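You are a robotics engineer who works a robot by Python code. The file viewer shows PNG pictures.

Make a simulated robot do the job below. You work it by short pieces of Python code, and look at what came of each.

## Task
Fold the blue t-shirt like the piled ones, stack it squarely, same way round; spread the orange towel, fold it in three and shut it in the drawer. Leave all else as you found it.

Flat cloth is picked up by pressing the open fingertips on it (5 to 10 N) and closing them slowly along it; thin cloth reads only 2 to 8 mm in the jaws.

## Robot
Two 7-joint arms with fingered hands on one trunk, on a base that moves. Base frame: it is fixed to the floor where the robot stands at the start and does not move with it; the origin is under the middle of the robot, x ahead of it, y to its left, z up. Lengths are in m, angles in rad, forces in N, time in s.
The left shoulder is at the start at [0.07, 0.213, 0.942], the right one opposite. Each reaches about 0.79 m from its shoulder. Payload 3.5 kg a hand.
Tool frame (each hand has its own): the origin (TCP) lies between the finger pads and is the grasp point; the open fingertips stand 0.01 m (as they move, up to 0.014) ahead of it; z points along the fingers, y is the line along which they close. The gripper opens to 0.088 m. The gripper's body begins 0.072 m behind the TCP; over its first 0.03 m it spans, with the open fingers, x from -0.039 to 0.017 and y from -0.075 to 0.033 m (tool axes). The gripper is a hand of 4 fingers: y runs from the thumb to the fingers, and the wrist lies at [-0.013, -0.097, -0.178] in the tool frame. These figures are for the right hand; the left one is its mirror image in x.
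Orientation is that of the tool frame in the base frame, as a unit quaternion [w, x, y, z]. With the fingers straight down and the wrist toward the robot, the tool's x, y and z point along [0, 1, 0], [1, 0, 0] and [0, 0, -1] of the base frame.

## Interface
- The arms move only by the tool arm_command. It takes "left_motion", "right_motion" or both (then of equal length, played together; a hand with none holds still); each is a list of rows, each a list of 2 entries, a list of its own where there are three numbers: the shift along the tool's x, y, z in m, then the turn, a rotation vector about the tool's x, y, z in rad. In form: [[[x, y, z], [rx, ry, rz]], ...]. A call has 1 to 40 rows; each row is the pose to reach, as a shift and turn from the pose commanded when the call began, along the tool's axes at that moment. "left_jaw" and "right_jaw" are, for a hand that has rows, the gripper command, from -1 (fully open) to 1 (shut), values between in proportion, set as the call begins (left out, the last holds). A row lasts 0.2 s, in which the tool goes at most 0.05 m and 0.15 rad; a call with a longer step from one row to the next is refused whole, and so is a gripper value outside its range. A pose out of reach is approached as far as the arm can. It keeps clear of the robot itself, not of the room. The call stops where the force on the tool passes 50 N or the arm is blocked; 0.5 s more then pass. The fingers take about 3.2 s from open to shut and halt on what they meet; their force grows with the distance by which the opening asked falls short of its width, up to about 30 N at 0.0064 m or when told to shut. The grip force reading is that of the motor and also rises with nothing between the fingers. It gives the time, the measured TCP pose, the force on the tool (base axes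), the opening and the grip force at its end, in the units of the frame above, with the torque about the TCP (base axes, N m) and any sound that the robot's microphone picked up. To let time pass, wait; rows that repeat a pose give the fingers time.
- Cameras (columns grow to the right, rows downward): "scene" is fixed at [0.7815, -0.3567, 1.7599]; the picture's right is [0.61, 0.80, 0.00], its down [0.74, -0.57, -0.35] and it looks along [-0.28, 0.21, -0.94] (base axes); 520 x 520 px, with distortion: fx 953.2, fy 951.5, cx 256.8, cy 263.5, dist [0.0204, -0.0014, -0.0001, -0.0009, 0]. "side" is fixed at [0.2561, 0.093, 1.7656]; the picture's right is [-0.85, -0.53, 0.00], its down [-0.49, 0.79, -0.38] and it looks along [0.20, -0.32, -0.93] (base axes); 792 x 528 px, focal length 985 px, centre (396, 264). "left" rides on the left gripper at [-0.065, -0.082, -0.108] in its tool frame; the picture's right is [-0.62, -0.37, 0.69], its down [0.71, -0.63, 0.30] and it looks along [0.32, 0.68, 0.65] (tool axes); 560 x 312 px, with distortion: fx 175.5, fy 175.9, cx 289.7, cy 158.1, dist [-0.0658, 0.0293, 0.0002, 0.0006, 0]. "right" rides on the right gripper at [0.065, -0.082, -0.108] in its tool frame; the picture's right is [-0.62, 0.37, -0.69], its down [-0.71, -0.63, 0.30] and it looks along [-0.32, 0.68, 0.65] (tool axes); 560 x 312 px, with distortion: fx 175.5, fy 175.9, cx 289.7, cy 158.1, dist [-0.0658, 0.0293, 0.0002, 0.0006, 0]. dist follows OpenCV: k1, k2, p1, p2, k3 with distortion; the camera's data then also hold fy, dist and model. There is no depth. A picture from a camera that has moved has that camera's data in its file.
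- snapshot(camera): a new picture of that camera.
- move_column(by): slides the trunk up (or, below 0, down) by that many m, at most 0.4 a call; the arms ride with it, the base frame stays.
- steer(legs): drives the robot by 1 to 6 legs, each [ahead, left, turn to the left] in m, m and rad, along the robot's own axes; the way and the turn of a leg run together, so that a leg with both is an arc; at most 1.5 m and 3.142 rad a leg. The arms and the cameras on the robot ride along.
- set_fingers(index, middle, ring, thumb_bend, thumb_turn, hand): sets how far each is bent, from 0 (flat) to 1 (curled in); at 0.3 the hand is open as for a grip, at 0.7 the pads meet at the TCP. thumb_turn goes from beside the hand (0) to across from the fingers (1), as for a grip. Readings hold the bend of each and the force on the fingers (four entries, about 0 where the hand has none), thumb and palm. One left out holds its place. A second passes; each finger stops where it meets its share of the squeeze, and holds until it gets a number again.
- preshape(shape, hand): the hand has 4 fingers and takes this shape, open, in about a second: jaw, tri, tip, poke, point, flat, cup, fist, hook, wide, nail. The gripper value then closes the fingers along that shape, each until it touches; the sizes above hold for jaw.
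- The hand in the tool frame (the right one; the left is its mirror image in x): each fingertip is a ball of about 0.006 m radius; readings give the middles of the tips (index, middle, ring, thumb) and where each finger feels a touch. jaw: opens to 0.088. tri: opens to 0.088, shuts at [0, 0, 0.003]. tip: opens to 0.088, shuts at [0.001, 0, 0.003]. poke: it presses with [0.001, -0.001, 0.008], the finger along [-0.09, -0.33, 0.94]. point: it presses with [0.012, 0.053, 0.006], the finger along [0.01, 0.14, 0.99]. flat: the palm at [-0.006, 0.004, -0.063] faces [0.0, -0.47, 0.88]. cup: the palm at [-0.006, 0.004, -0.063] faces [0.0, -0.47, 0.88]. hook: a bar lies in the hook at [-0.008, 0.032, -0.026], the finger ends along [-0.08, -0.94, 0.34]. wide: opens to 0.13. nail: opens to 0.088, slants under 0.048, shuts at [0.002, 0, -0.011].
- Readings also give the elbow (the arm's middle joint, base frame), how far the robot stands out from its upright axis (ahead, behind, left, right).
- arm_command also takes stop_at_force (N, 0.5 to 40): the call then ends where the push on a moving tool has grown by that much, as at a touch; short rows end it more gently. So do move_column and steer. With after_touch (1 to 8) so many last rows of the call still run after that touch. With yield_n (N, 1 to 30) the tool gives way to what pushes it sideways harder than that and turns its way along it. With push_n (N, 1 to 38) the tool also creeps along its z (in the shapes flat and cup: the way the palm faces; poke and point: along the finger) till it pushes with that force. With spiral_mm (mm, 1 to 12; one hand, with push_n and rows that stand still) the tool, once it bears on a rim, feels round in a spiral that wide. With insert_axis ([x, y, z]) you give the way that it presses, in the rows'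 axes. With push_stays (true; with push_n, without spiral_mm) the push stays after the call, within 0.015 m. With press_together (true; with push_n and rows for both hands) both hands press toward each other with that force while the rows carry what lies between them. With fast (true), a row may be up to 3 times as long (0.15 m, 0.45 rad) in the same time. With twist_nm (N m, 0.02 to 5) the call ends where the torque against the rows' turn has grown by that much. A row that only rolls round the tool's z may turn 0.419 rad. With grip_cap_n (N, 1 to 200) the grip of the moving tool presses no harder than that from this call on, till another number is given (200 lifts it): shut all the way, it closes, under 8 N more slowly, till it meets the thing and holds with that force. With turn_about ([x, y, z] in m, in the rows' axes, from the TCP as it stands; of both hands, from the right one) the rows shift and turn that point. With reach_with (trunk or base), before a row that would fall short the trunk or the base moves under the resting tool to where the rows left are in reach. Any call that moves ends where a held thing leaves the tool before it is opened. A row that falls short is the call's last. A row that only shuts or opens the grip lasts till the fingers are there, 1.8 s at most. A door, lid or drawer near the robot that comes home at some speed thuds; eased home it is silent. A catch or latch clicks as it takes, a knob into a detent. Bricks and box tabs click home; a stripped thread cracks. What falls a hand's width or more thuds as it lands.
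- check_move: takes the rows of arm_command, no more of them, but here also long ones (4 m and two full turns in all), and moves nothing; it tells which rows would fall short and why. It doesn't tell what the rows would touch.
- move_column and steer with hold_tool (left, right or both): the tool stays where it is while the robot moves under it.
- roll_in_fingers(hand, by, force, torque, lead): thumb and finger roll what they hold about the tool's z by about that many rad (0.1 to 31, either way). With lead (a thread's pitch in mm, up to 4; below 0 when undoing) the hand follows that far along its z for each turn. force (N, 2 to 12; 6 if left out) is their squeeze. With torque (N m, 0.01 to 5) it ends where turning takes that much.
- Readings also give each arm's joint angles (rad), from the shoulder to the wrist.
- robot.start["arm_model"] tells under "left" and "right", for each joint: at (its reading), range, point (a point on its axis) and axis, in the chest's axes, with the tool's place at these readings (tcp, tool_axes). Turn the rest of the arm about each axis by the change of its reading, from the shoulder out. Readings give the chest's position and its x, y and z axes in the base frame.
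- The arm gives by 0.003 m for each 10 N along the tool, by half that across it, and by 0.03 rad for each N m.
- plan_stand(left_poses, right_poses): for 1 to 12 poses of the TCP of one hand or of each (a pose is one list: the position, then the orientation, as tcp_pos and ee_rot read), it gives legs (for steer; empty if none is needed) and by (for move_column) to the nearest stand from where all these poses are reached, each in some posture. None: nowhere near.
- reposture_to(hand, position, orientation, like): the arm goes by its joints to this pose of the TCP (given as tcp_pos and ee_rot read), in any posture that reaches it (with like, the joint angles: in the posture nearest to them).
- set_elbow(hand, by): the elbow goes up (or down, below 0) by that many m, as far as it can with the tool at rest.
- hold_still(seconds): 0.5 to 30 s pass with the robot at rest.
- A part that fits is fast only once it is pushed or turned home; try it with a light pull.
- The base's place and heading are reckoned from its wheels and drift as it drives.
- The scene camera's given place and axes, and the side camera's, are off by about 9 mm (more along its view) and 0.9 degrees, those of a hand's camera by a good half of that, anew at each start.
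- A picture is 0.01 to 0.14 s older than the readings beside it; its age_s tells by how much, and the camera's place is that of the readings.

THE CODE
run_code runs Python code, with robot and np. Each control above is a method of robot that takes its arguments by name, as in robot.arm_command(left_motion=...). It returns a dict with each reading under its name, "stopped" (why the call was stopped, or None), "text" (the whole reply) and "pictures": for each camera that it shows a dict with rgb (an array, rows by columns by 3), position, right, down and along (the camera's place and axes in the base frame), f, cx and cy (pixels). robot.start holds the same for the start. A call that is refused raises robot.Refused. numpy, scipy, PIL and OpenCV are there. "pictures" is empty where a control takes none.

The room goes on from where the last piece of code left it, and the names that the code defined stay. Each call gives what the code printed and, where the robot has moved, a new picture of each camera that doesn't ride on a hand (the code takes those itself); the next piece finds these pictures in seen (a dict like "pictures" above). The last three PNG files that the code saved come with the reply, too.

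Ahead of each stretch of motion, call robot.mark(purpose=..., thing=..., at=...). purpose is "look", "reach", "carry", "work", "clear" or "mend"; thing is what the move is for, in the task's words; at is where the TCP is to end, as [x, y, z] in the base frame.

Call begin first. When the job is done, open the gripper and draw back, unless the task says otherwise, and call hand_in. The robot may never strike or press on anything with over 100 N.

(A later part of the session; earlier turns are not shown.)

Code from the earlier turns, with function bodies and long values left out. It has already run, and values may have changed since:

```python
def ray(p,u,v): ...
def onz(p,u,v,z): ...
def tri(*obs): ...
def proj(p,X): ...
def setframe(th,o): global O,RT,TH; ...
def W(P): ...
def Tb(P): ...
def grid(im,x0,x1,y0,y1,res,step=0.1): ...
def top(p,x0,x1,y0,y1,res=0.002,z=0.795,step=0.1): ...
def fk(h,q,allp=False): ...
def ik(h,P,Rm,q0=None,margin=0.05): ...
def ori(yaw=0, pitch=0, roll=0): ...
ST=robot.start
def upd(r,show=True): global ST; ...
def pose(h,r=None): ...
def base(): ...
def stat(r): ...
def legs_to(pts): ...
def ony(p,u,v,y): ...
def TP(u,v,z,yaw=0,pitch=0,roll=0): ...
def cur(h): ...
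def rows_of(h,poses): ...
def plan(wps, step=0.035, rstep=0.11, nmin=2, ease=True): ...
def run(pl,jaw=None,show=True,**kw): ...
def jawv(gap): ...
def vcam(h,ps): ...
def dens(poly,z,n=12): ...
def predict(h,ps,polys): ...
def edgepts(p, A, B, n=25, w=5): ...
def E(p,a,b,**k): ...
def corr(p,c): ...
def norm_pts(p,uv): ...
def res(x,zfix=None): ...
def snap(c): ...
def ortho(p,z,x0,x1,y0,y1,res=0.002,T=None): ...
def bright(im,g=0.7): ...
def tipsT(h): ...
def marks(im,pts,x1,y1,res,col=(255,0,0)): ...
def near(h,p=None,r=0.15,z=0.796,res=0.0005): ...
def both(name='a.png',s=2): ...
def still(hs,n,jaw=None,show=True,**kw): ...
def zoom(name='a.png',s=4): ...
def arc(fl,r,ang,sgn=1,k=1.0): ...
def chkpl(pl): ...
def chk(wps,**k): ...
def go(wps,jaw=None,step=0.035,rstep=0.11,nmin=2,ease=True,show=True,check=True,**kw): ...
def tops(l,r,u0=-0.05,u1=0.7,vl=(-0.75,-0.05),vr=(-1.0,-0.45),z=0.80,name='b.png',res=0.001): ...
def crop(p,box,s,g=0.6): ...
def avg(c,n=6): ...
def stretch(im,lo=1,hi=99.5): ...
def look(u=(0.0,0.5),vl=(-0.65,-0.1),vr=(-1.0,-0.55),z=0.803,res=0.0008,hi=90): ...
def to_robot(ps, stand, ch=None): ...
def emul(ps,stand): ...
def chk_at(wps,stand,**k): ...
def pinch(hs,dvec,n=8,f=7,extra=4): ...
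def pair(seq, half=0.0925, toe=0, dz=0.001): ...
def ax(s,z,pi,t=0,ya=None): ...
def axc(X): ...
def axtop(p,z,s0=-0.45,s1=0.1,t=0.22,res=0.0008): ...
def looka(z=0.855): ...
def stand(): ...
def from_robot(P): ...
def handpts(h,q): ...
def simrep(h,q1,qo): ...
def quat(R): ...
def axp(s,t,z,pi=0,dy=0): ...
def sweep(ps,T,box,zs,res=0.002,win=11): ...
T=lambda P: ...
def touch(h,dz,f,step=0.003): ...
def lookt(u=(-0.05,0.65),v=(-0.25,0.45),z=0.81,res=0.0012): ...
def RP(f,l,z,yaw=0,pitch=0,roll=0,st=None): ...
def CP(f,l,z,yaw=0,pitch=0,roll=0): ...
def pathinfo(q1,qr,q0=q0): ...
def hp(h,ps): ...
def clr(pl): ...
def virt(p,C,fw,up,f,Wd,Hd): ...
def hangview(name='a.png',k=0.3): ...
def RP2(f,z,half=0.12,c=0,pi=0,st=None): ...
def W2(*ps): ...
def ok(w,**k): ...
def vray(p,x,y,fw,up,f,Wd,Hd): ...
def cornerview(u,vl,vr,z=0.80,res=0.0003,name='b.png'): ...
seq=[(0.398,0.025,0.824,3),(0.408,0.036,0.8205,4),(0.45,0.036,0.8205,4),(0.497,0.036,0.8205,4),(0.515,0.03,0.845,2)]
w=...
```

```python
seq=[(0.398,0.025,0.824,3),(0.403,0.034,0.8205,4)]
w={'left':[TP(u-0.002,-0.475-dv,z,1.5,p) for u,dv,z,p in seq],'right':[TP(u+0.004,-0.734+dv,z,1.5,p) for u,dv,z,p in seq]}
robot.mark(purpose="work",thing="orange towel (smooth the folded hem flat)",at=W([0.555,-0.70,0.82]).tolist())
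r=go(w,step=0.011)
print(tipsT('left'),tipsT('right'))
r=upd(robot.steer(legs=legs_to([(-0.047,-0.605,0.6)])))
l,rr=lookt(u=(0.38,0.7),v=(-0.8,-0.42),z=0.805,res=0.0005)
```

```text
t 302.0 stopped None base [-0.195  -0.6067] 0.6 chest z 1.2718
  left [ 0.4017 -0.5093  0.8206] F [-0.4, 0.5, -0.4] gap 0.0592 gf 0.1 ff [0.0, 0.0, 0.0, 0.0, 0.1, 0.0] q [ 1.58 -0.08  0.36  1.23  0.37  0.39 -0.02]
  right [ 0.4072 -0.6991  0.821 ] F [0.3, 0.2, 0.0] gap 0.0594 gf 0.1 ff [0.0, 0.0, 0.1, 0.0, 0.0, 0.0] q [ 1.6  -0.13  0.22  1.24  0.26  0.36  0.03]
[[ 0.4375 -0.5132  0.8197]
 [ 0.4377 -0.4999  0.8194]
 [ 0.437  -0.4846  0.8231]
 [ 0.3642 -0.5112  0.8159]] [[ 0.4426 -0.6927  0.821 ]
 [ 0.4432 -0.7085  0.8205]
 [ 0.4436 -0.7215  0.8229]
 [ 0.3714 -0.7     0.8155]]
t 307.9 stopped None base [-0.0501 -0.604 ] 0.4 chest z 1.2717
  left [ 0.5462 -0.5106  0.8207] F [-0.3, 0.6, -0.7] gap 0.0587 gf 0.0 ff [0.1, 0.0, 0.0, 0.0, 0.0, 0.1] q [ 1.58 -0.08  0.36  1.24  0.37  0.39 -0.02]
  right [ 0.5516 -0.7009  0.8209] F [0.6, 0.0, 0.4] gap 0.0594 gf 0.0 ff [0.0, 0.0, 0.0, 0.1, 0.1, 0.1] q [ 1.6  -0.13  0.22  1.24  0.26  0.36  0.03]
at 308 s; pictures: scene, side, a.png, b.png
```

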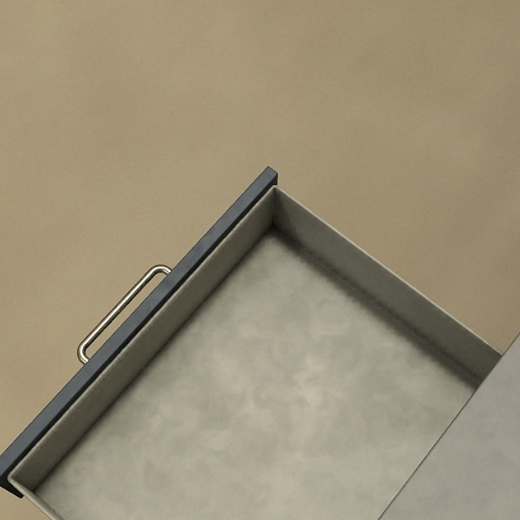

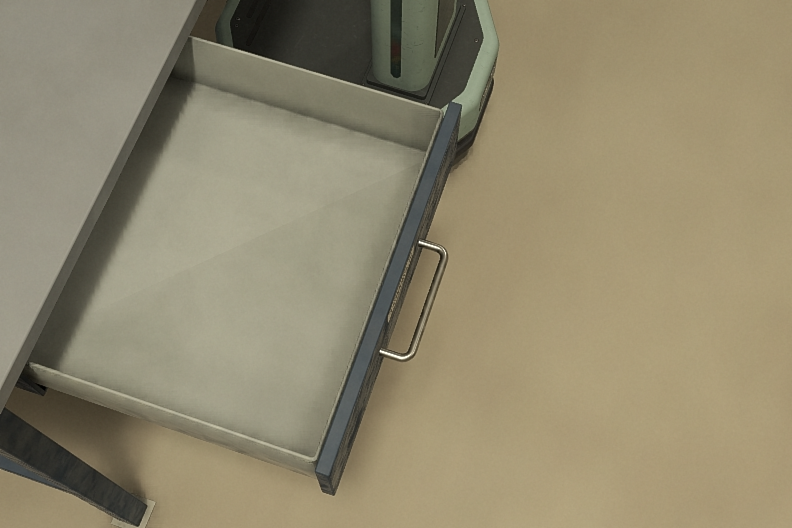

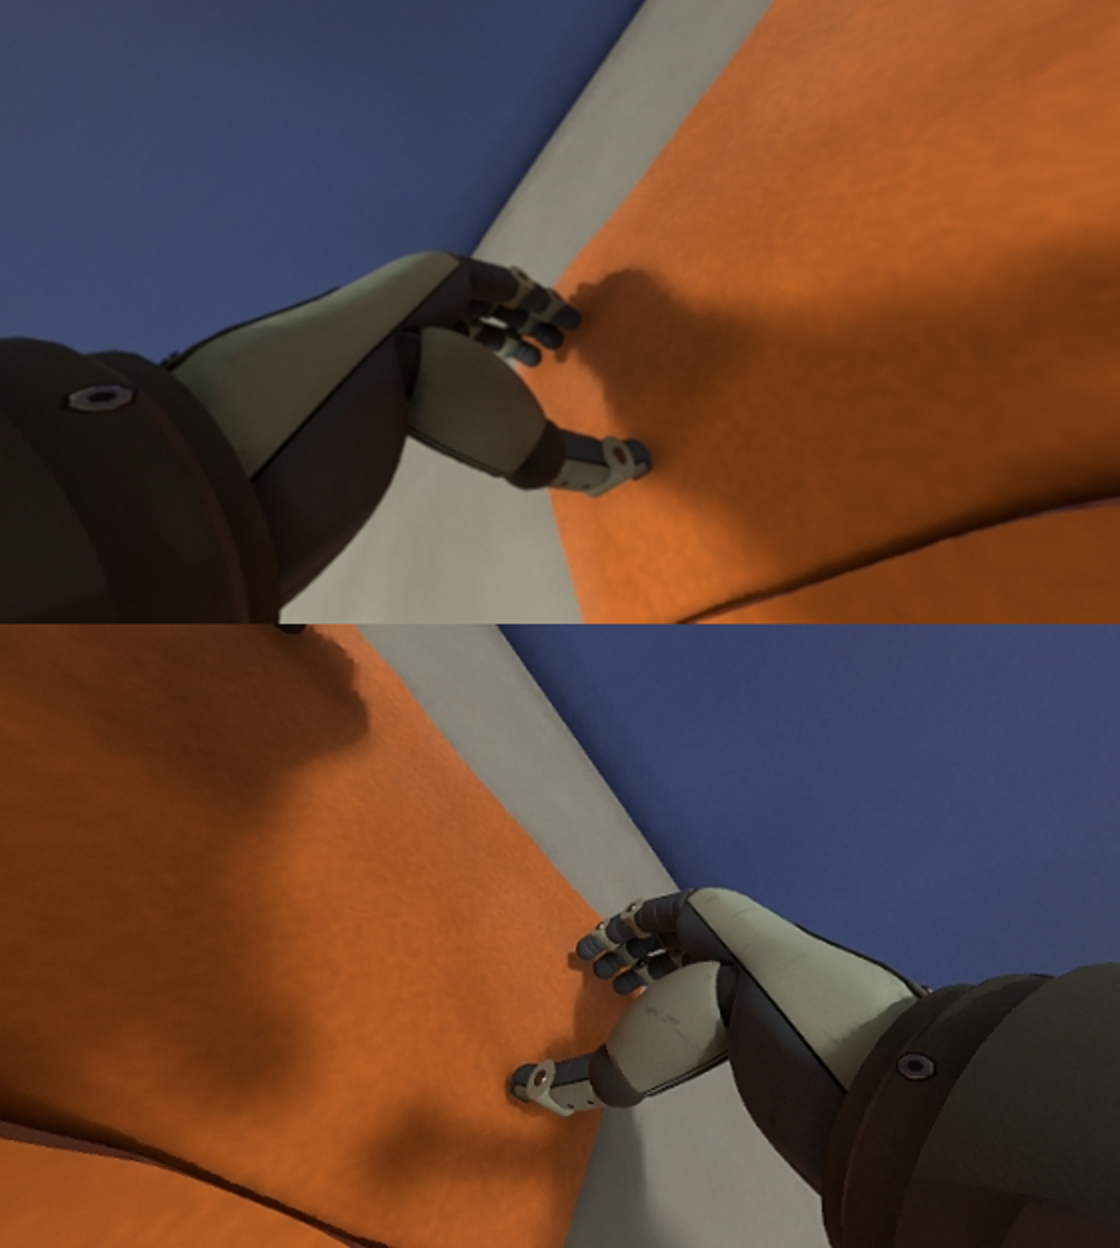

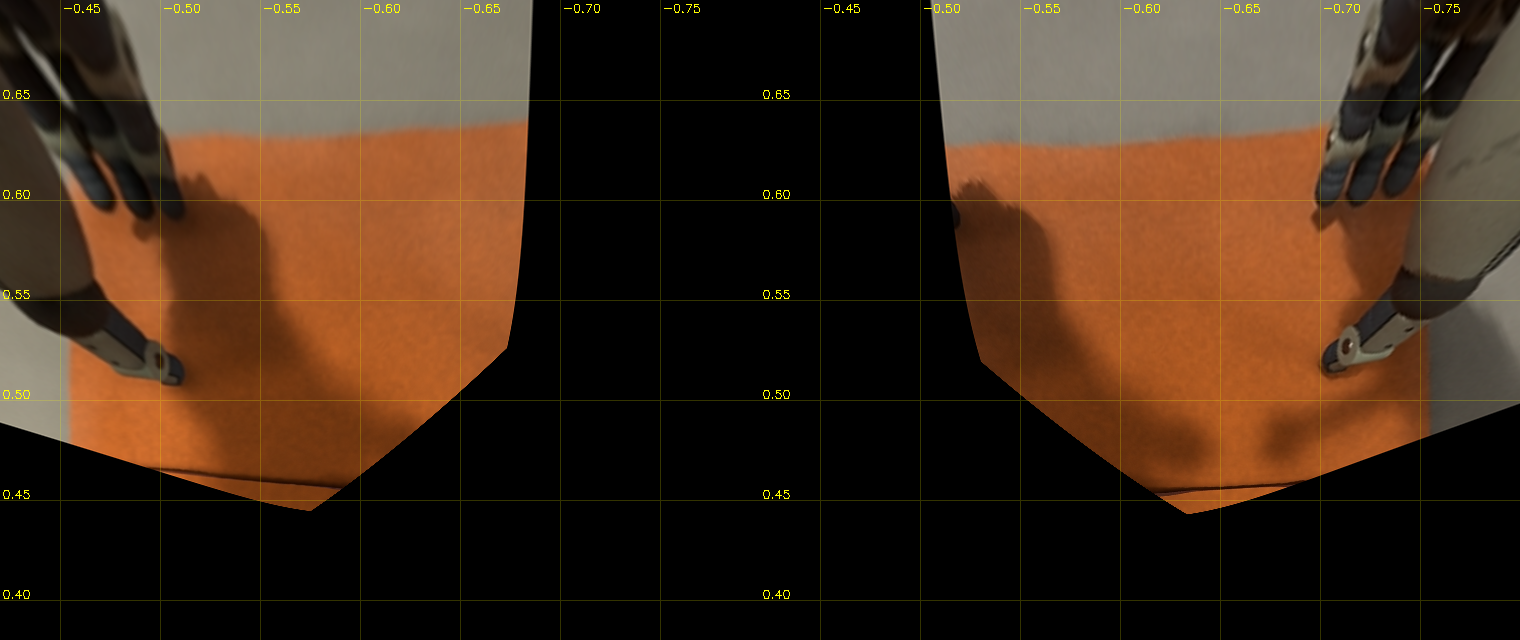

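```python
w={'left':[TP(0.58,-0.49,0.837,1,2),TP(0.604,-0.476,0.826,1.5,0)],'right':[TP(0.59,-0.722,0.839,1,2),TP(0.616,-0.736,0.826,1.5,0)]}
robot.mark(purpose="reach",thing="orange towel (far corners, second fold)",at=w['right'][-1][0].tolist())
r=go(w,jaw={'left':jawv(0.034),'right':jawv(0.034)},step=0.012)
l,rr=cornerview((0.52,0.70),(-0.6,-0.42),(-0.8,-0.62))
print(tipsT('left'),tipsT('right'))
```

```text
t 310.0 stopped None base [-0.0501 -0.604 ] 0.4 chest z 1.2717
  left [ 0.6043 -0.4757  0.826 ] F [-0.4, 0.3, -0.2] gap 0.0336 gf 0.0 ff [0.0, 0.1, 0.0, 0.0, 0.0, 0.0] q [ 1.5  -0.05  0.31  0.88  0.28  0.06 -0.14]
  right [ 0.6169 -0.7361  0.8252] F [0.3, 0.8, 0.1] gap 0.0342 gf 0.1 ff [0.0, 0.0, 0.0, 0.0, 0.0, 0.0] q [ 1.47 -0.08  0.16  0.79  0.16 -0.02 -0.08]
[[ 0.6269 -0.4801  0.8221]
 [ 0.6269 -0.4658  0.8227]
 [ 0.6272 -0.4522  0.8258]
 [ 0.581  -0.4758  0.8239]] [[ 0.6395 -0.731   0.8221]
 [ 0.64   -0.746   0.8223]
 [ 0.6407 -0.7586  0.8249]
 [ 0.5933 -0.7367  0.8228]]
at 310 s; pictures: scene, side, b.png, a.png
```

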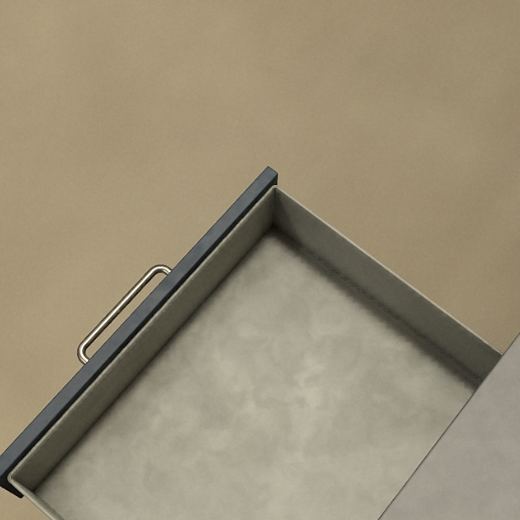

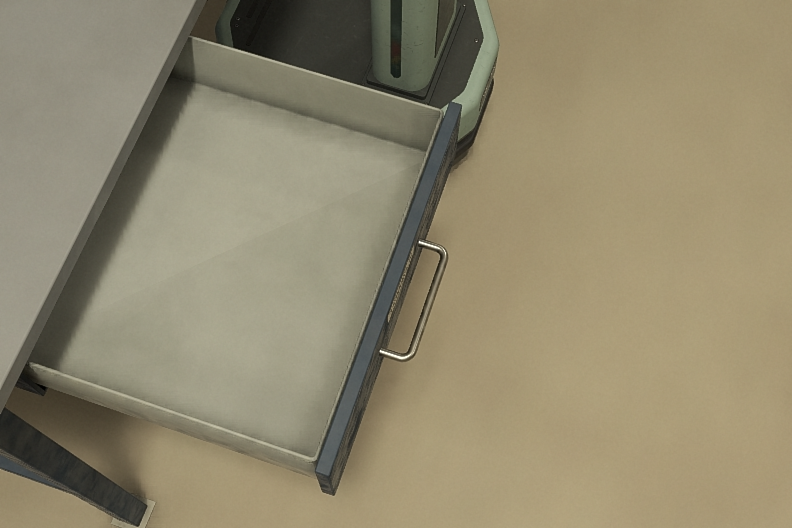

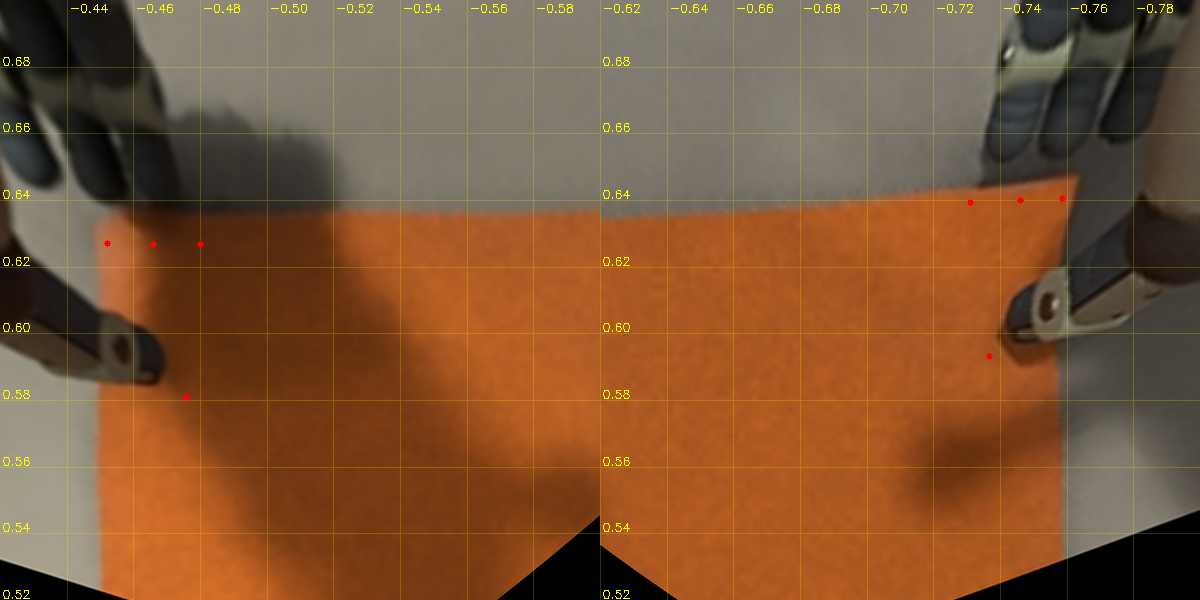

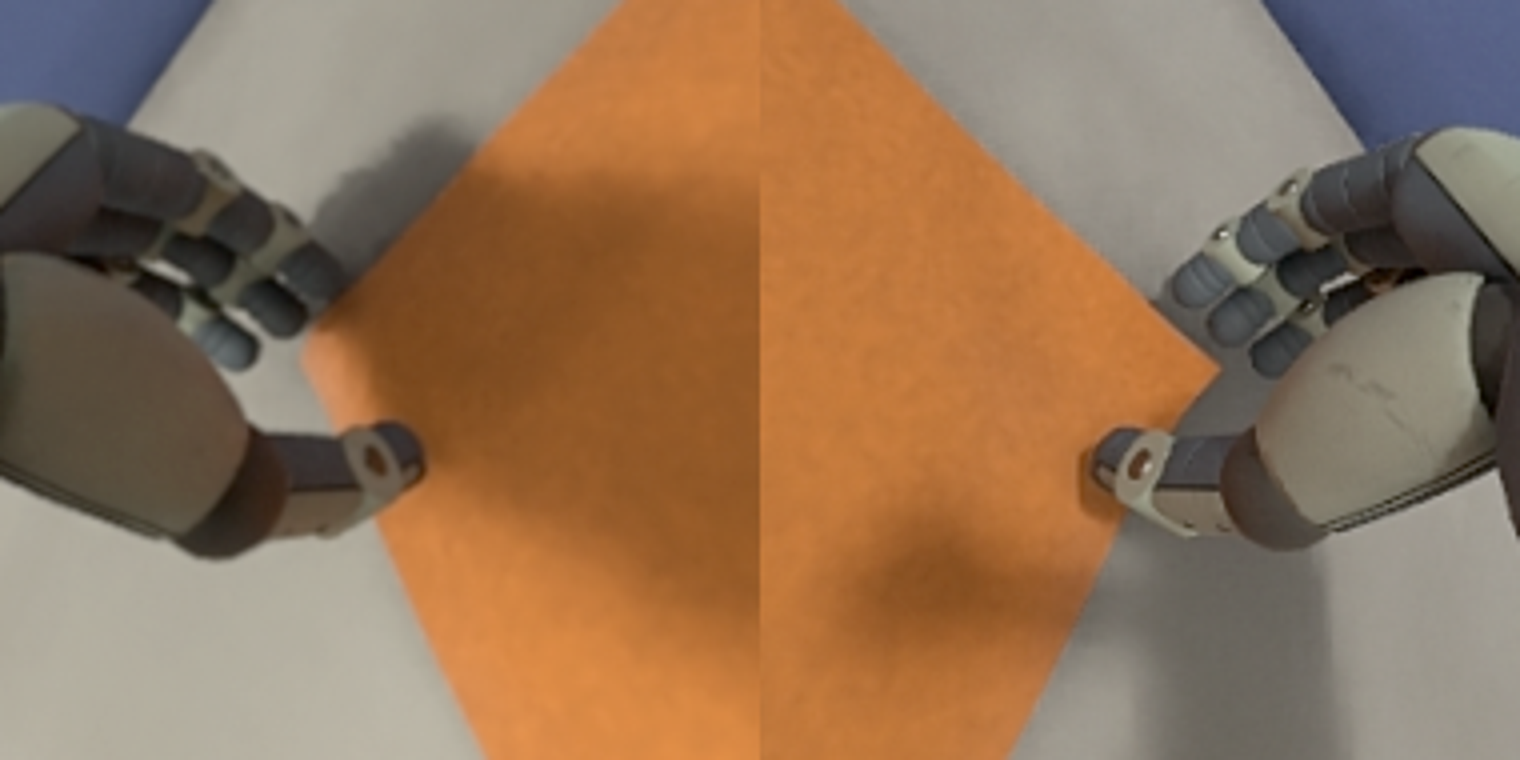

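```python
robot.mark(purpose="reach",thing="orange towel (pinch the far corners)",at=W([0.603,-0.736,0.812]).tolist())
r=go({'left':[TP(0.609,-0.474,0.815,1.5,0)],'right':[TP(0.616,-0.737,0.814,1.5,0)]},step=0.006,show=False)
r=pinch(['left','right'],{'left':(-0.013,0),'right':(-0.013,0)},n=7,f=7,extra=2)
print(ST['left_fingertips'],ST['right_fingertips'])
l,rr=cornerview((0.52,0.70),(-0.6,-0.42),(-0.8,-0.62))
```

```text
t 312.4 stopped None base [-0.0501 -0.604 ] 0.4 chest z 1.2719
  left [ 0.6103 -0.4749  0.8129] F [-1.0, 0.0, 8.5] gap 0.0333 gf 0.1 ff [0.0, 0.0, 0.1, 0.0, 0.1, 0.0] q [ 1.41 -0.07  0.29  0.73  0.26  0.01 -0.15]
  right [ 0.616  -0.7369  0.8095] F [0.2, 0.2, 6.0] gap 0.0346 gf 0.0 ff [0.0, 0.0, 0.0, 0.1, 0.1, 0.0] q [ 1.38 -0.08  0.15  0.67  0.14 -0.06 -0.09]
t 314.7 stopped None base [-0.0501 -0.604 ] 0.4 chest z 1.2718
  left [ 0.5979 -0.4744  0.8135] F [0.3, 1.5, 8.3] gap 0.0 gf 30.0 ff [0.0, 0.1, 0.0, 0.1, 0.0, 0.1] q [ 1.46 -0.05  0.3   0.86  0.26  0.09 -0.14]
  right [ 0.6041 -0.7366  0.81  ] F [1.1, 0.8, 5.9] gap 0.0 gf 29.8 ff [0.0, 0.1, 0.0, 0.0, 0.0, 0.0] q [ 1.44 -0.07  0.16  0.81  0.14  0.02 -0.08]
[[-0.0072, 0.0032, 0.0037], [0.0074, 0.0044, 0.0037], [0.0228, -0.0012, -0.0003], [0.0006, -0.0101, 0.0037]] [[0.0058, 0.0022, 0.0034], [-0.0105, 0.0, 0.0034], [-0.0231, -0.0013, 0.0006], [0.0003, -0.01, 0.0031]]
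at 315 s; pictures: scene, side, b.png, a.png
```

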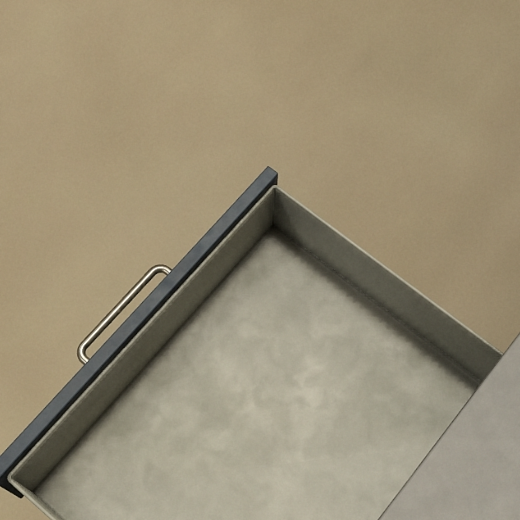

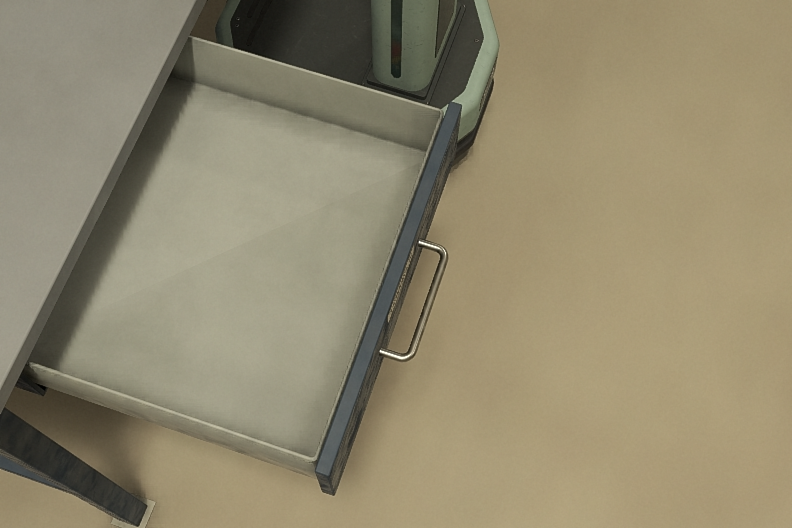

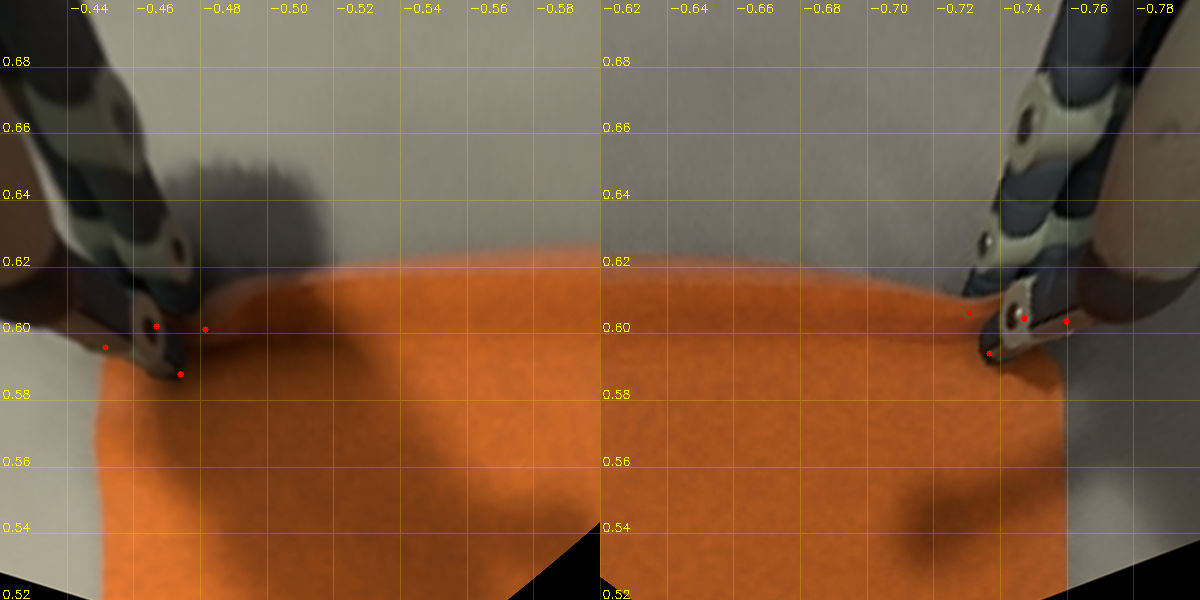

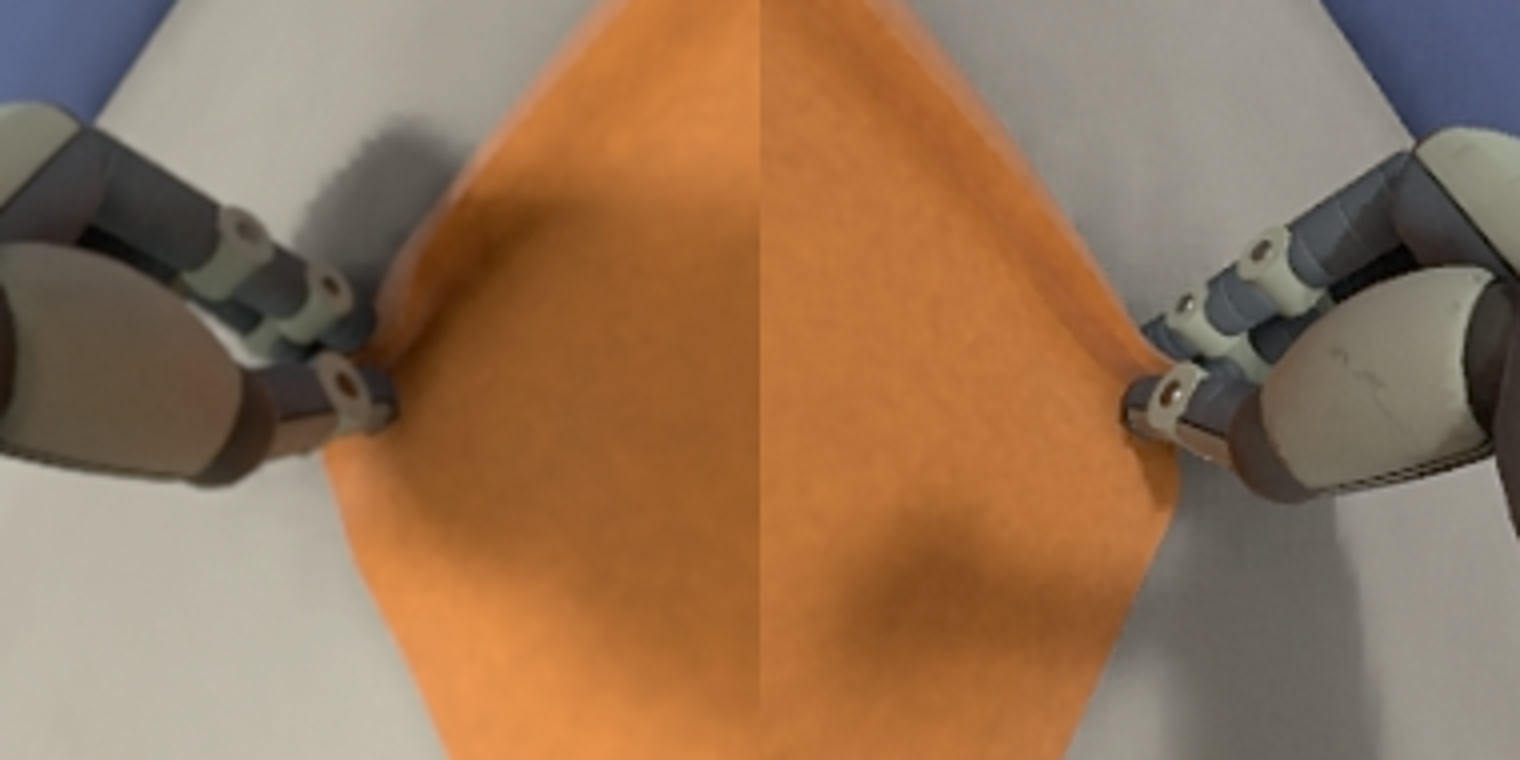

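```python
seq=[(0.566,0.866,0,0),(0.472,0.903,-0.001,0),(0.385,0.872,-0.002,0)]
w={'left':[TP(u-0.002,-0.4744+dv,z+0.002,1.5,p) for u,z,dv,p in seq],'right':[TP(u+0.002,-0.7366+dv,z-0.001,1.5,p) for u,z,dv,p in seq]}
robot.mark(purpose="work",thing="orange towel (fold the far third over)",at=W([0.347,-0.738,0.833]).tolist())
r=go(w,step=0.02)
l,rr=lookt(u=(0.22,0.56),v=(-0.8,-0.42),z=0.807,res=0.0005)
```

```text
t 318.4 stopped None base [-0.0501 -0.604 ] 0.4 chest z 1.2718
  left [ 0.381  -0.4755  0.8712] F [0.3, -1.4, -0.4] gap 0.0 gf 30.0 ff [0.0, 0.0, 0.1, 0.0, 0.0, 0.1] q [1.86 0.01 0.38 2.06 0.52 0.79 0.26]
  right [ 0.3852 -0.7384  0.8679] F [0.2, 2.2, 0.2] gap 0.0 gf 29.6 ff [0.0, 0.1, 0.0, 0.1, 0.0, 0.0] q [ 1.88 -0.07  0.26  2.06  0.37  0.8   0.24]
at 319 s; pictures: scene, side, a.png, b.png
```

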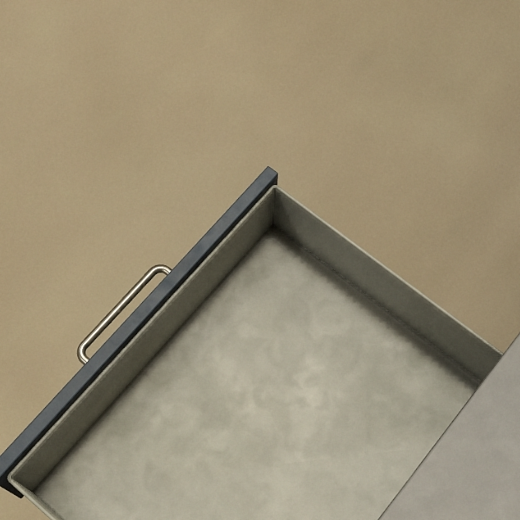

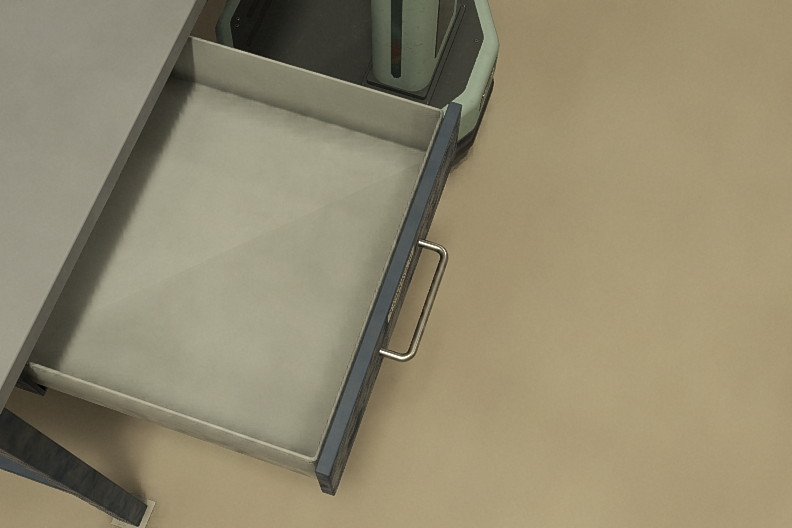

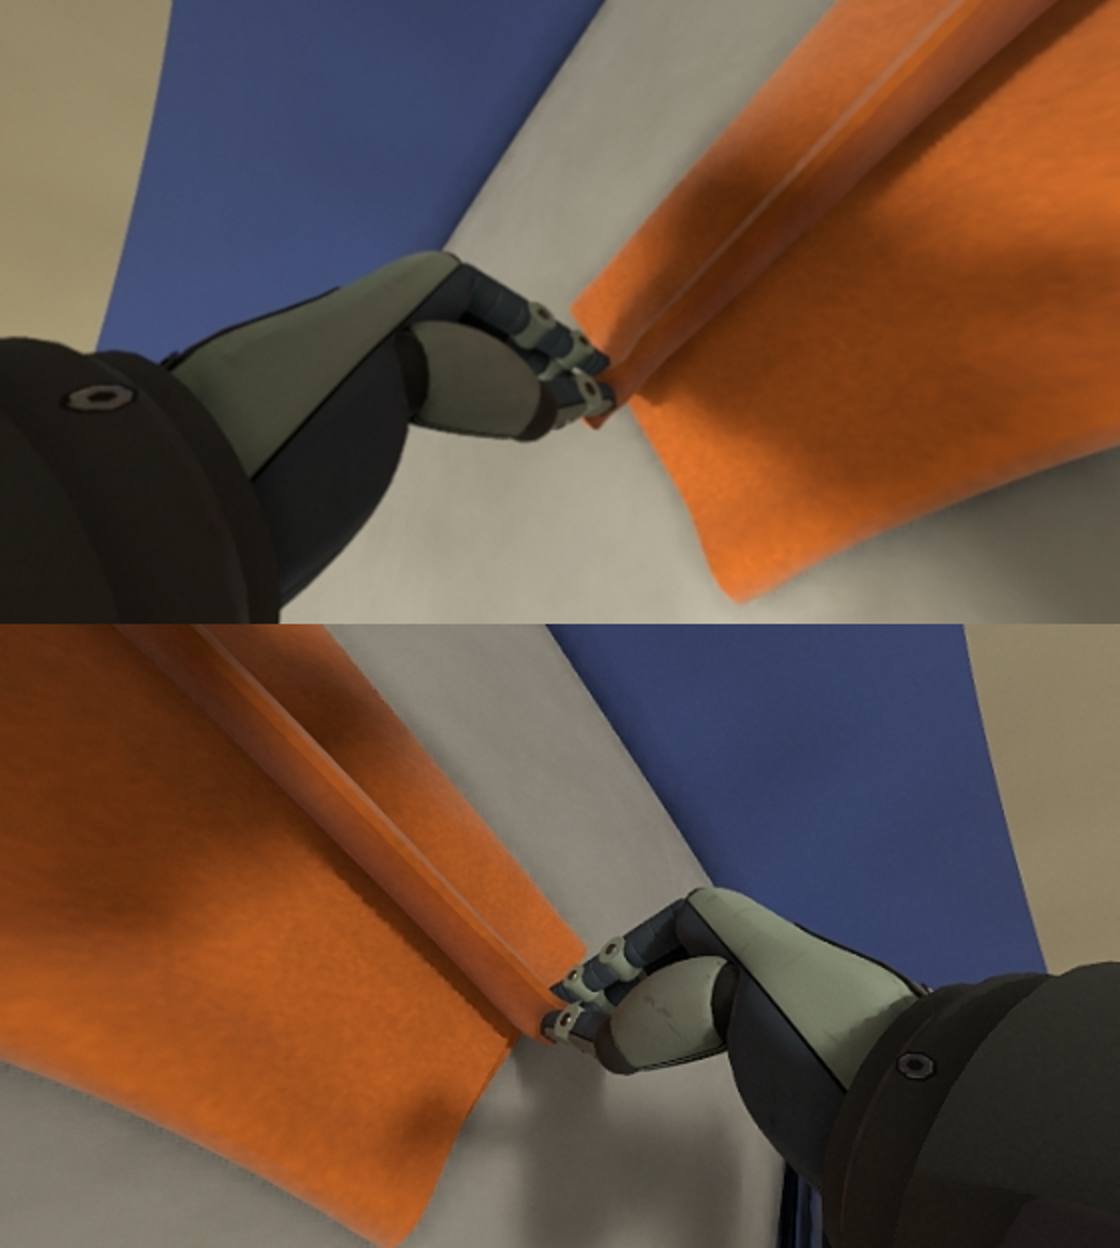

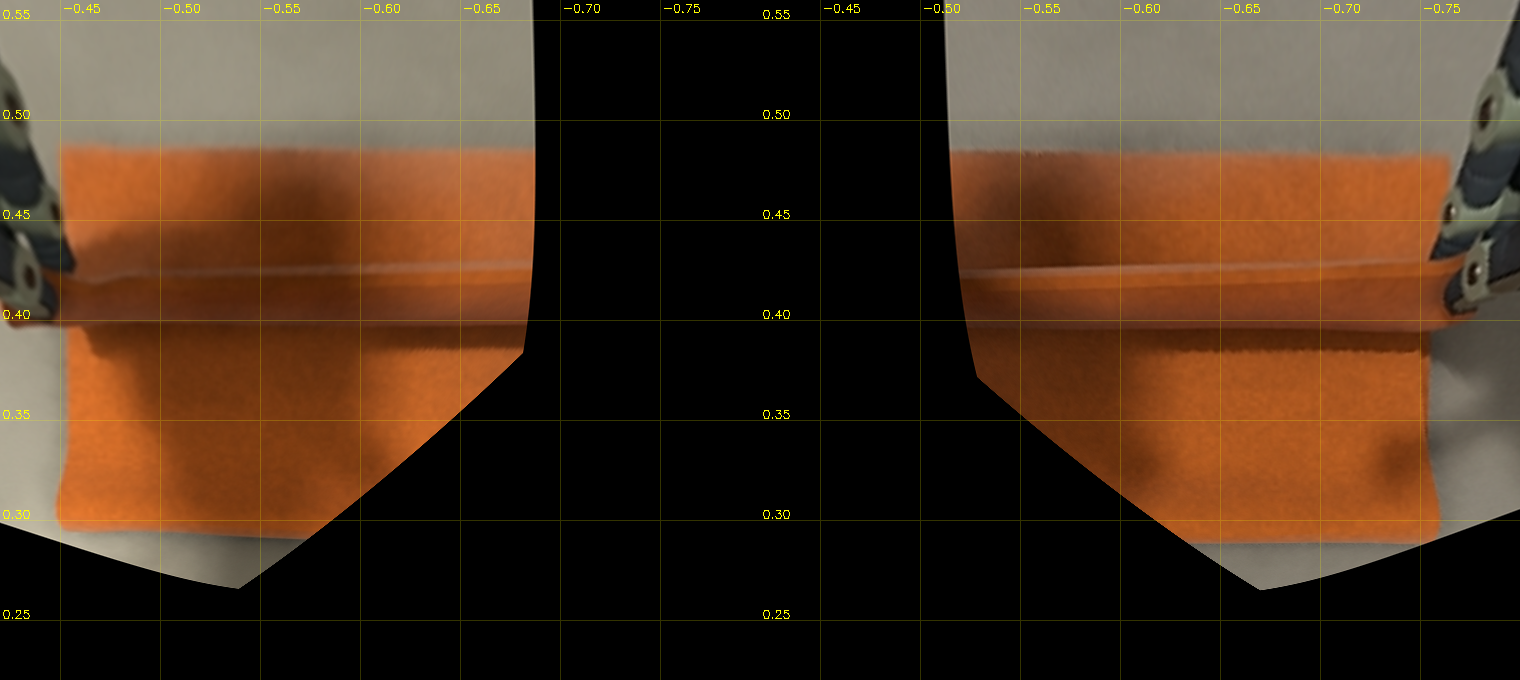

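```python
w={'left':[TP(0.346,-0.476,0.836,1,10)],'right':[TP(0.346,-0.738,0.833,1,10)]}
robot.mark(purpose="work",thing="orange towel (fold the far third over)",at=w['right'][-1][0].tolist())
r=go(w,step=0.013)
l,rr=lookt(u=(0.22,0.56),v=(-0.8,-0.42),z=0.812,res=0.0005)
```

```text
t 320.2 stopped None base [-0.0501 -0.604 ] 0.4 chest z 1.2719
  left [ 0.3468 -0.475   0.8361] F [0.0, -0.5, -0.4] gap 0.0 gf 29.9 ff [0.0, 0.0, 0.0, 0.1, 0.0, 0.0] q [ 1.53 -0.    0.5   2.03  1.1   1.19  0.68]
  right [ 0.3471 -0.738   0.8329] F [0.9, 1.2, 0.9] gap 0.0 gf 29.9 ff [0.1, 0.1, 0.0, 0.0, 0.1, 0.1] q [ 1.57 -0.03  0.4   2.05  0.89  1.21  0.56]
at 320 s; pictures: scene, side, a.png, b.png
```

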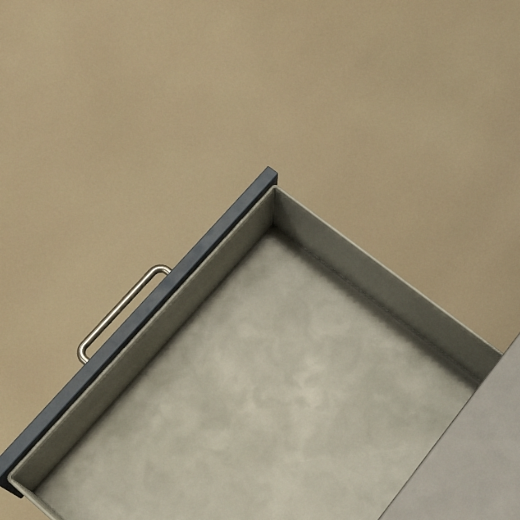

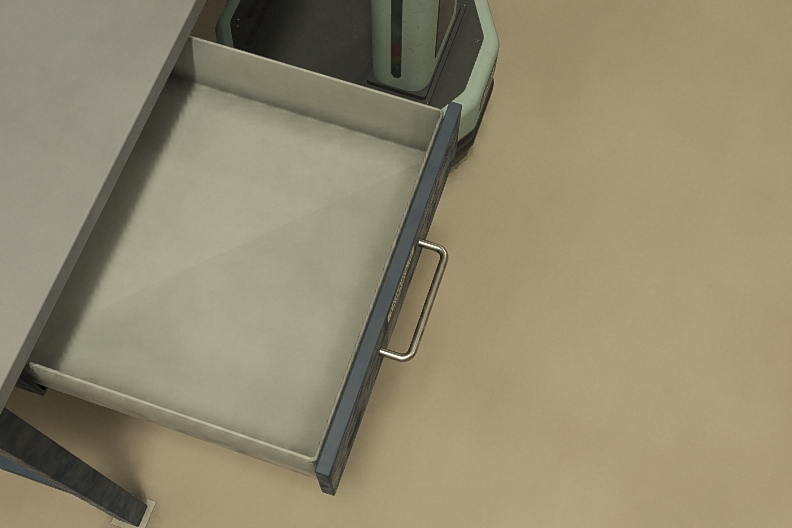

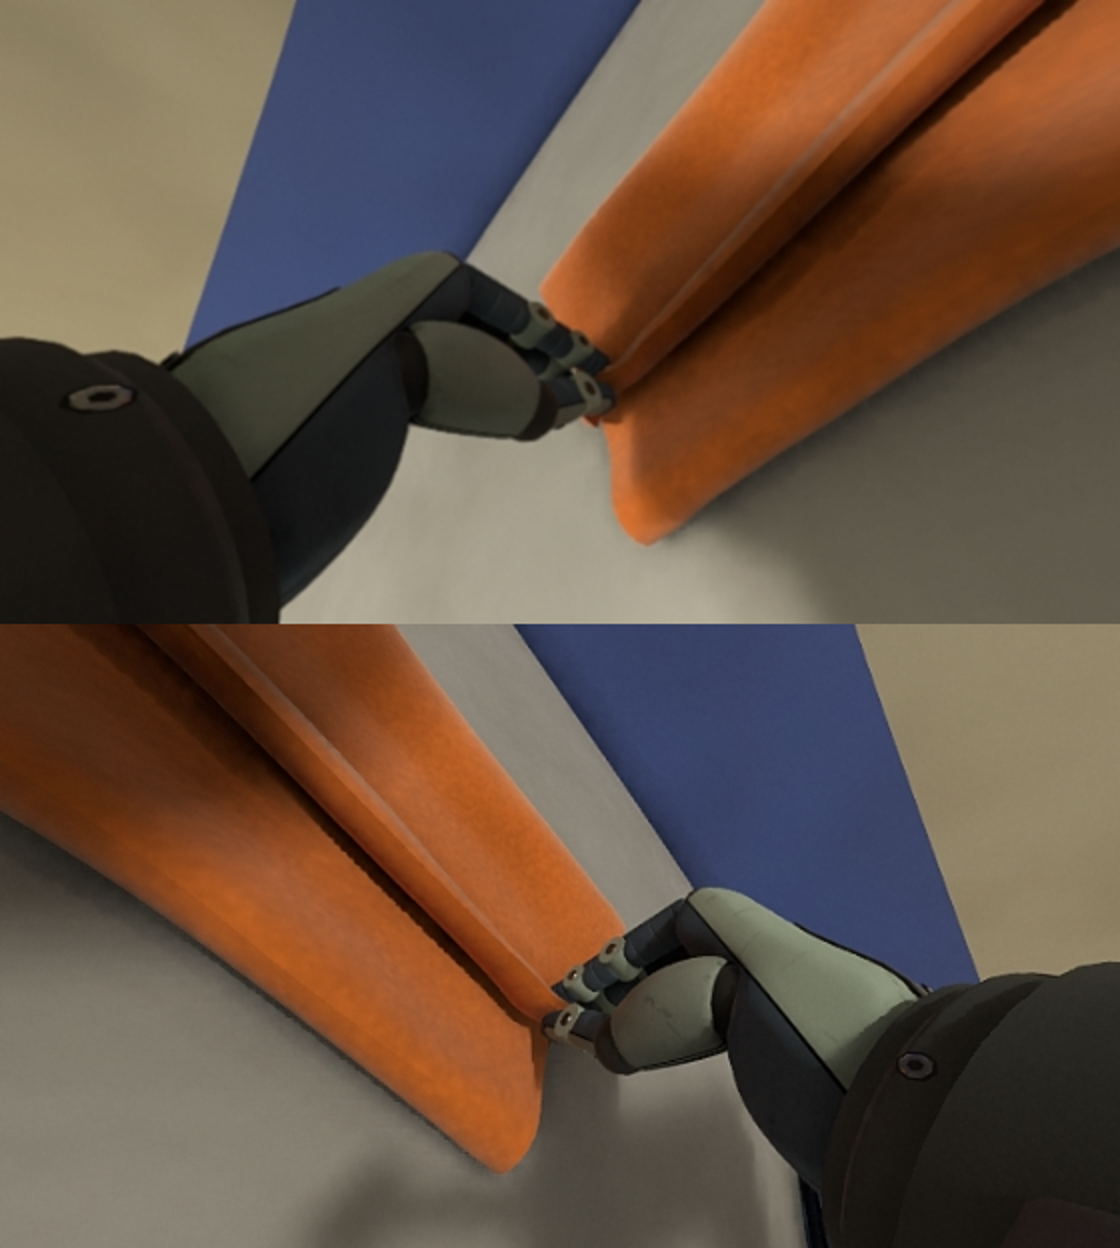

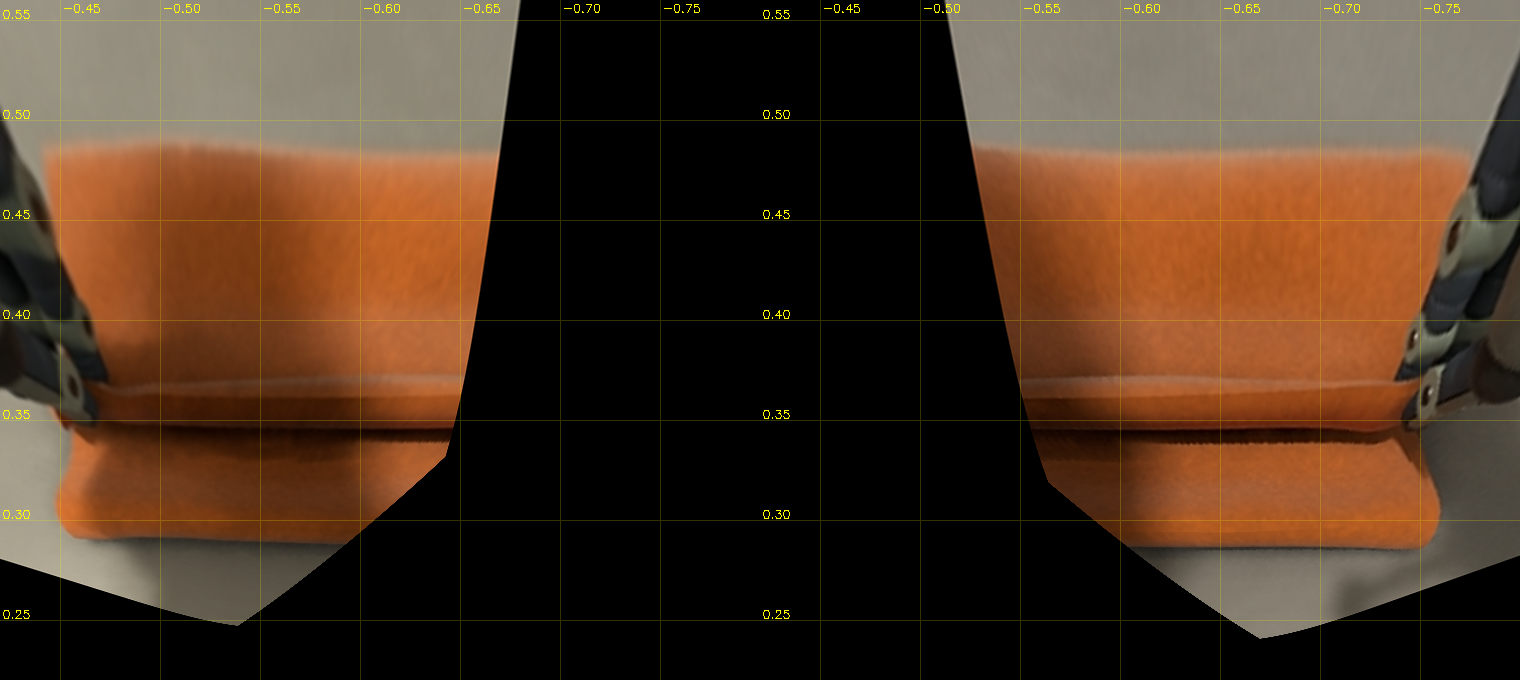

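```python
w={'left':[TP(0.347,-0.475,0.838,1,-5)],'right':[TP(0.347,-0.738,0.835,1,-5)]}
robot.mark(purpose="clear",thing="orange towel (let go of the second fold)",at=w['right'][-1][0].tolist())
r=go(w,jaw={'left':jawv(0.06),'right':jawv(0.06)},nmin=9)
print(tipsT('left'),tipsT('right'))
l,rr=lookt(u=(0.22,0.56),v=(-0.8,-0.42),z=0.812,res=0.0005)
```

```text
t 322.3 stopped None base [-0.0501 -0.604 ] 0.4 chest z 1.2708
  left [ 0.3469 -0.4755  0.8381] F [-0.2, 0.0, -0.4] gap 0.059 gf 0.0 ff [0.0, 0.1, 0.0, 0.0, 0.0, 0.1] q [ 1.77 -0.02  0.35  2.05  0.5   0.8   0.27]
  right [ 0.3459 -0.7382  0.8354] F [0.3, 0.2, 0.1] gap 0.059 gf 0.0 ff [0.0, 0.0, 0.0, 0.0, 0.0, 0.0] q [ 1.79 -0.11  0.23  2.06  0.36  0.81  0.28]
[[ 0.3824 -0.4799  0.832 ]
 [ 0.3821 -0.465   0.8317]
 [ 0.3826 -0.452   0.8353]
 [ 0.3105 -0.4762  0.8392]] [[ 0.3821 -0.7326  0.8293]
 [ 0.3816 -0.7463  0.8291]
 [ 0.3816 -0.7605  0.8322]
 [ 0.3085 -0.7385  0.8364]]
at 322 s; pictures: scene, side, a.png, b.png
```

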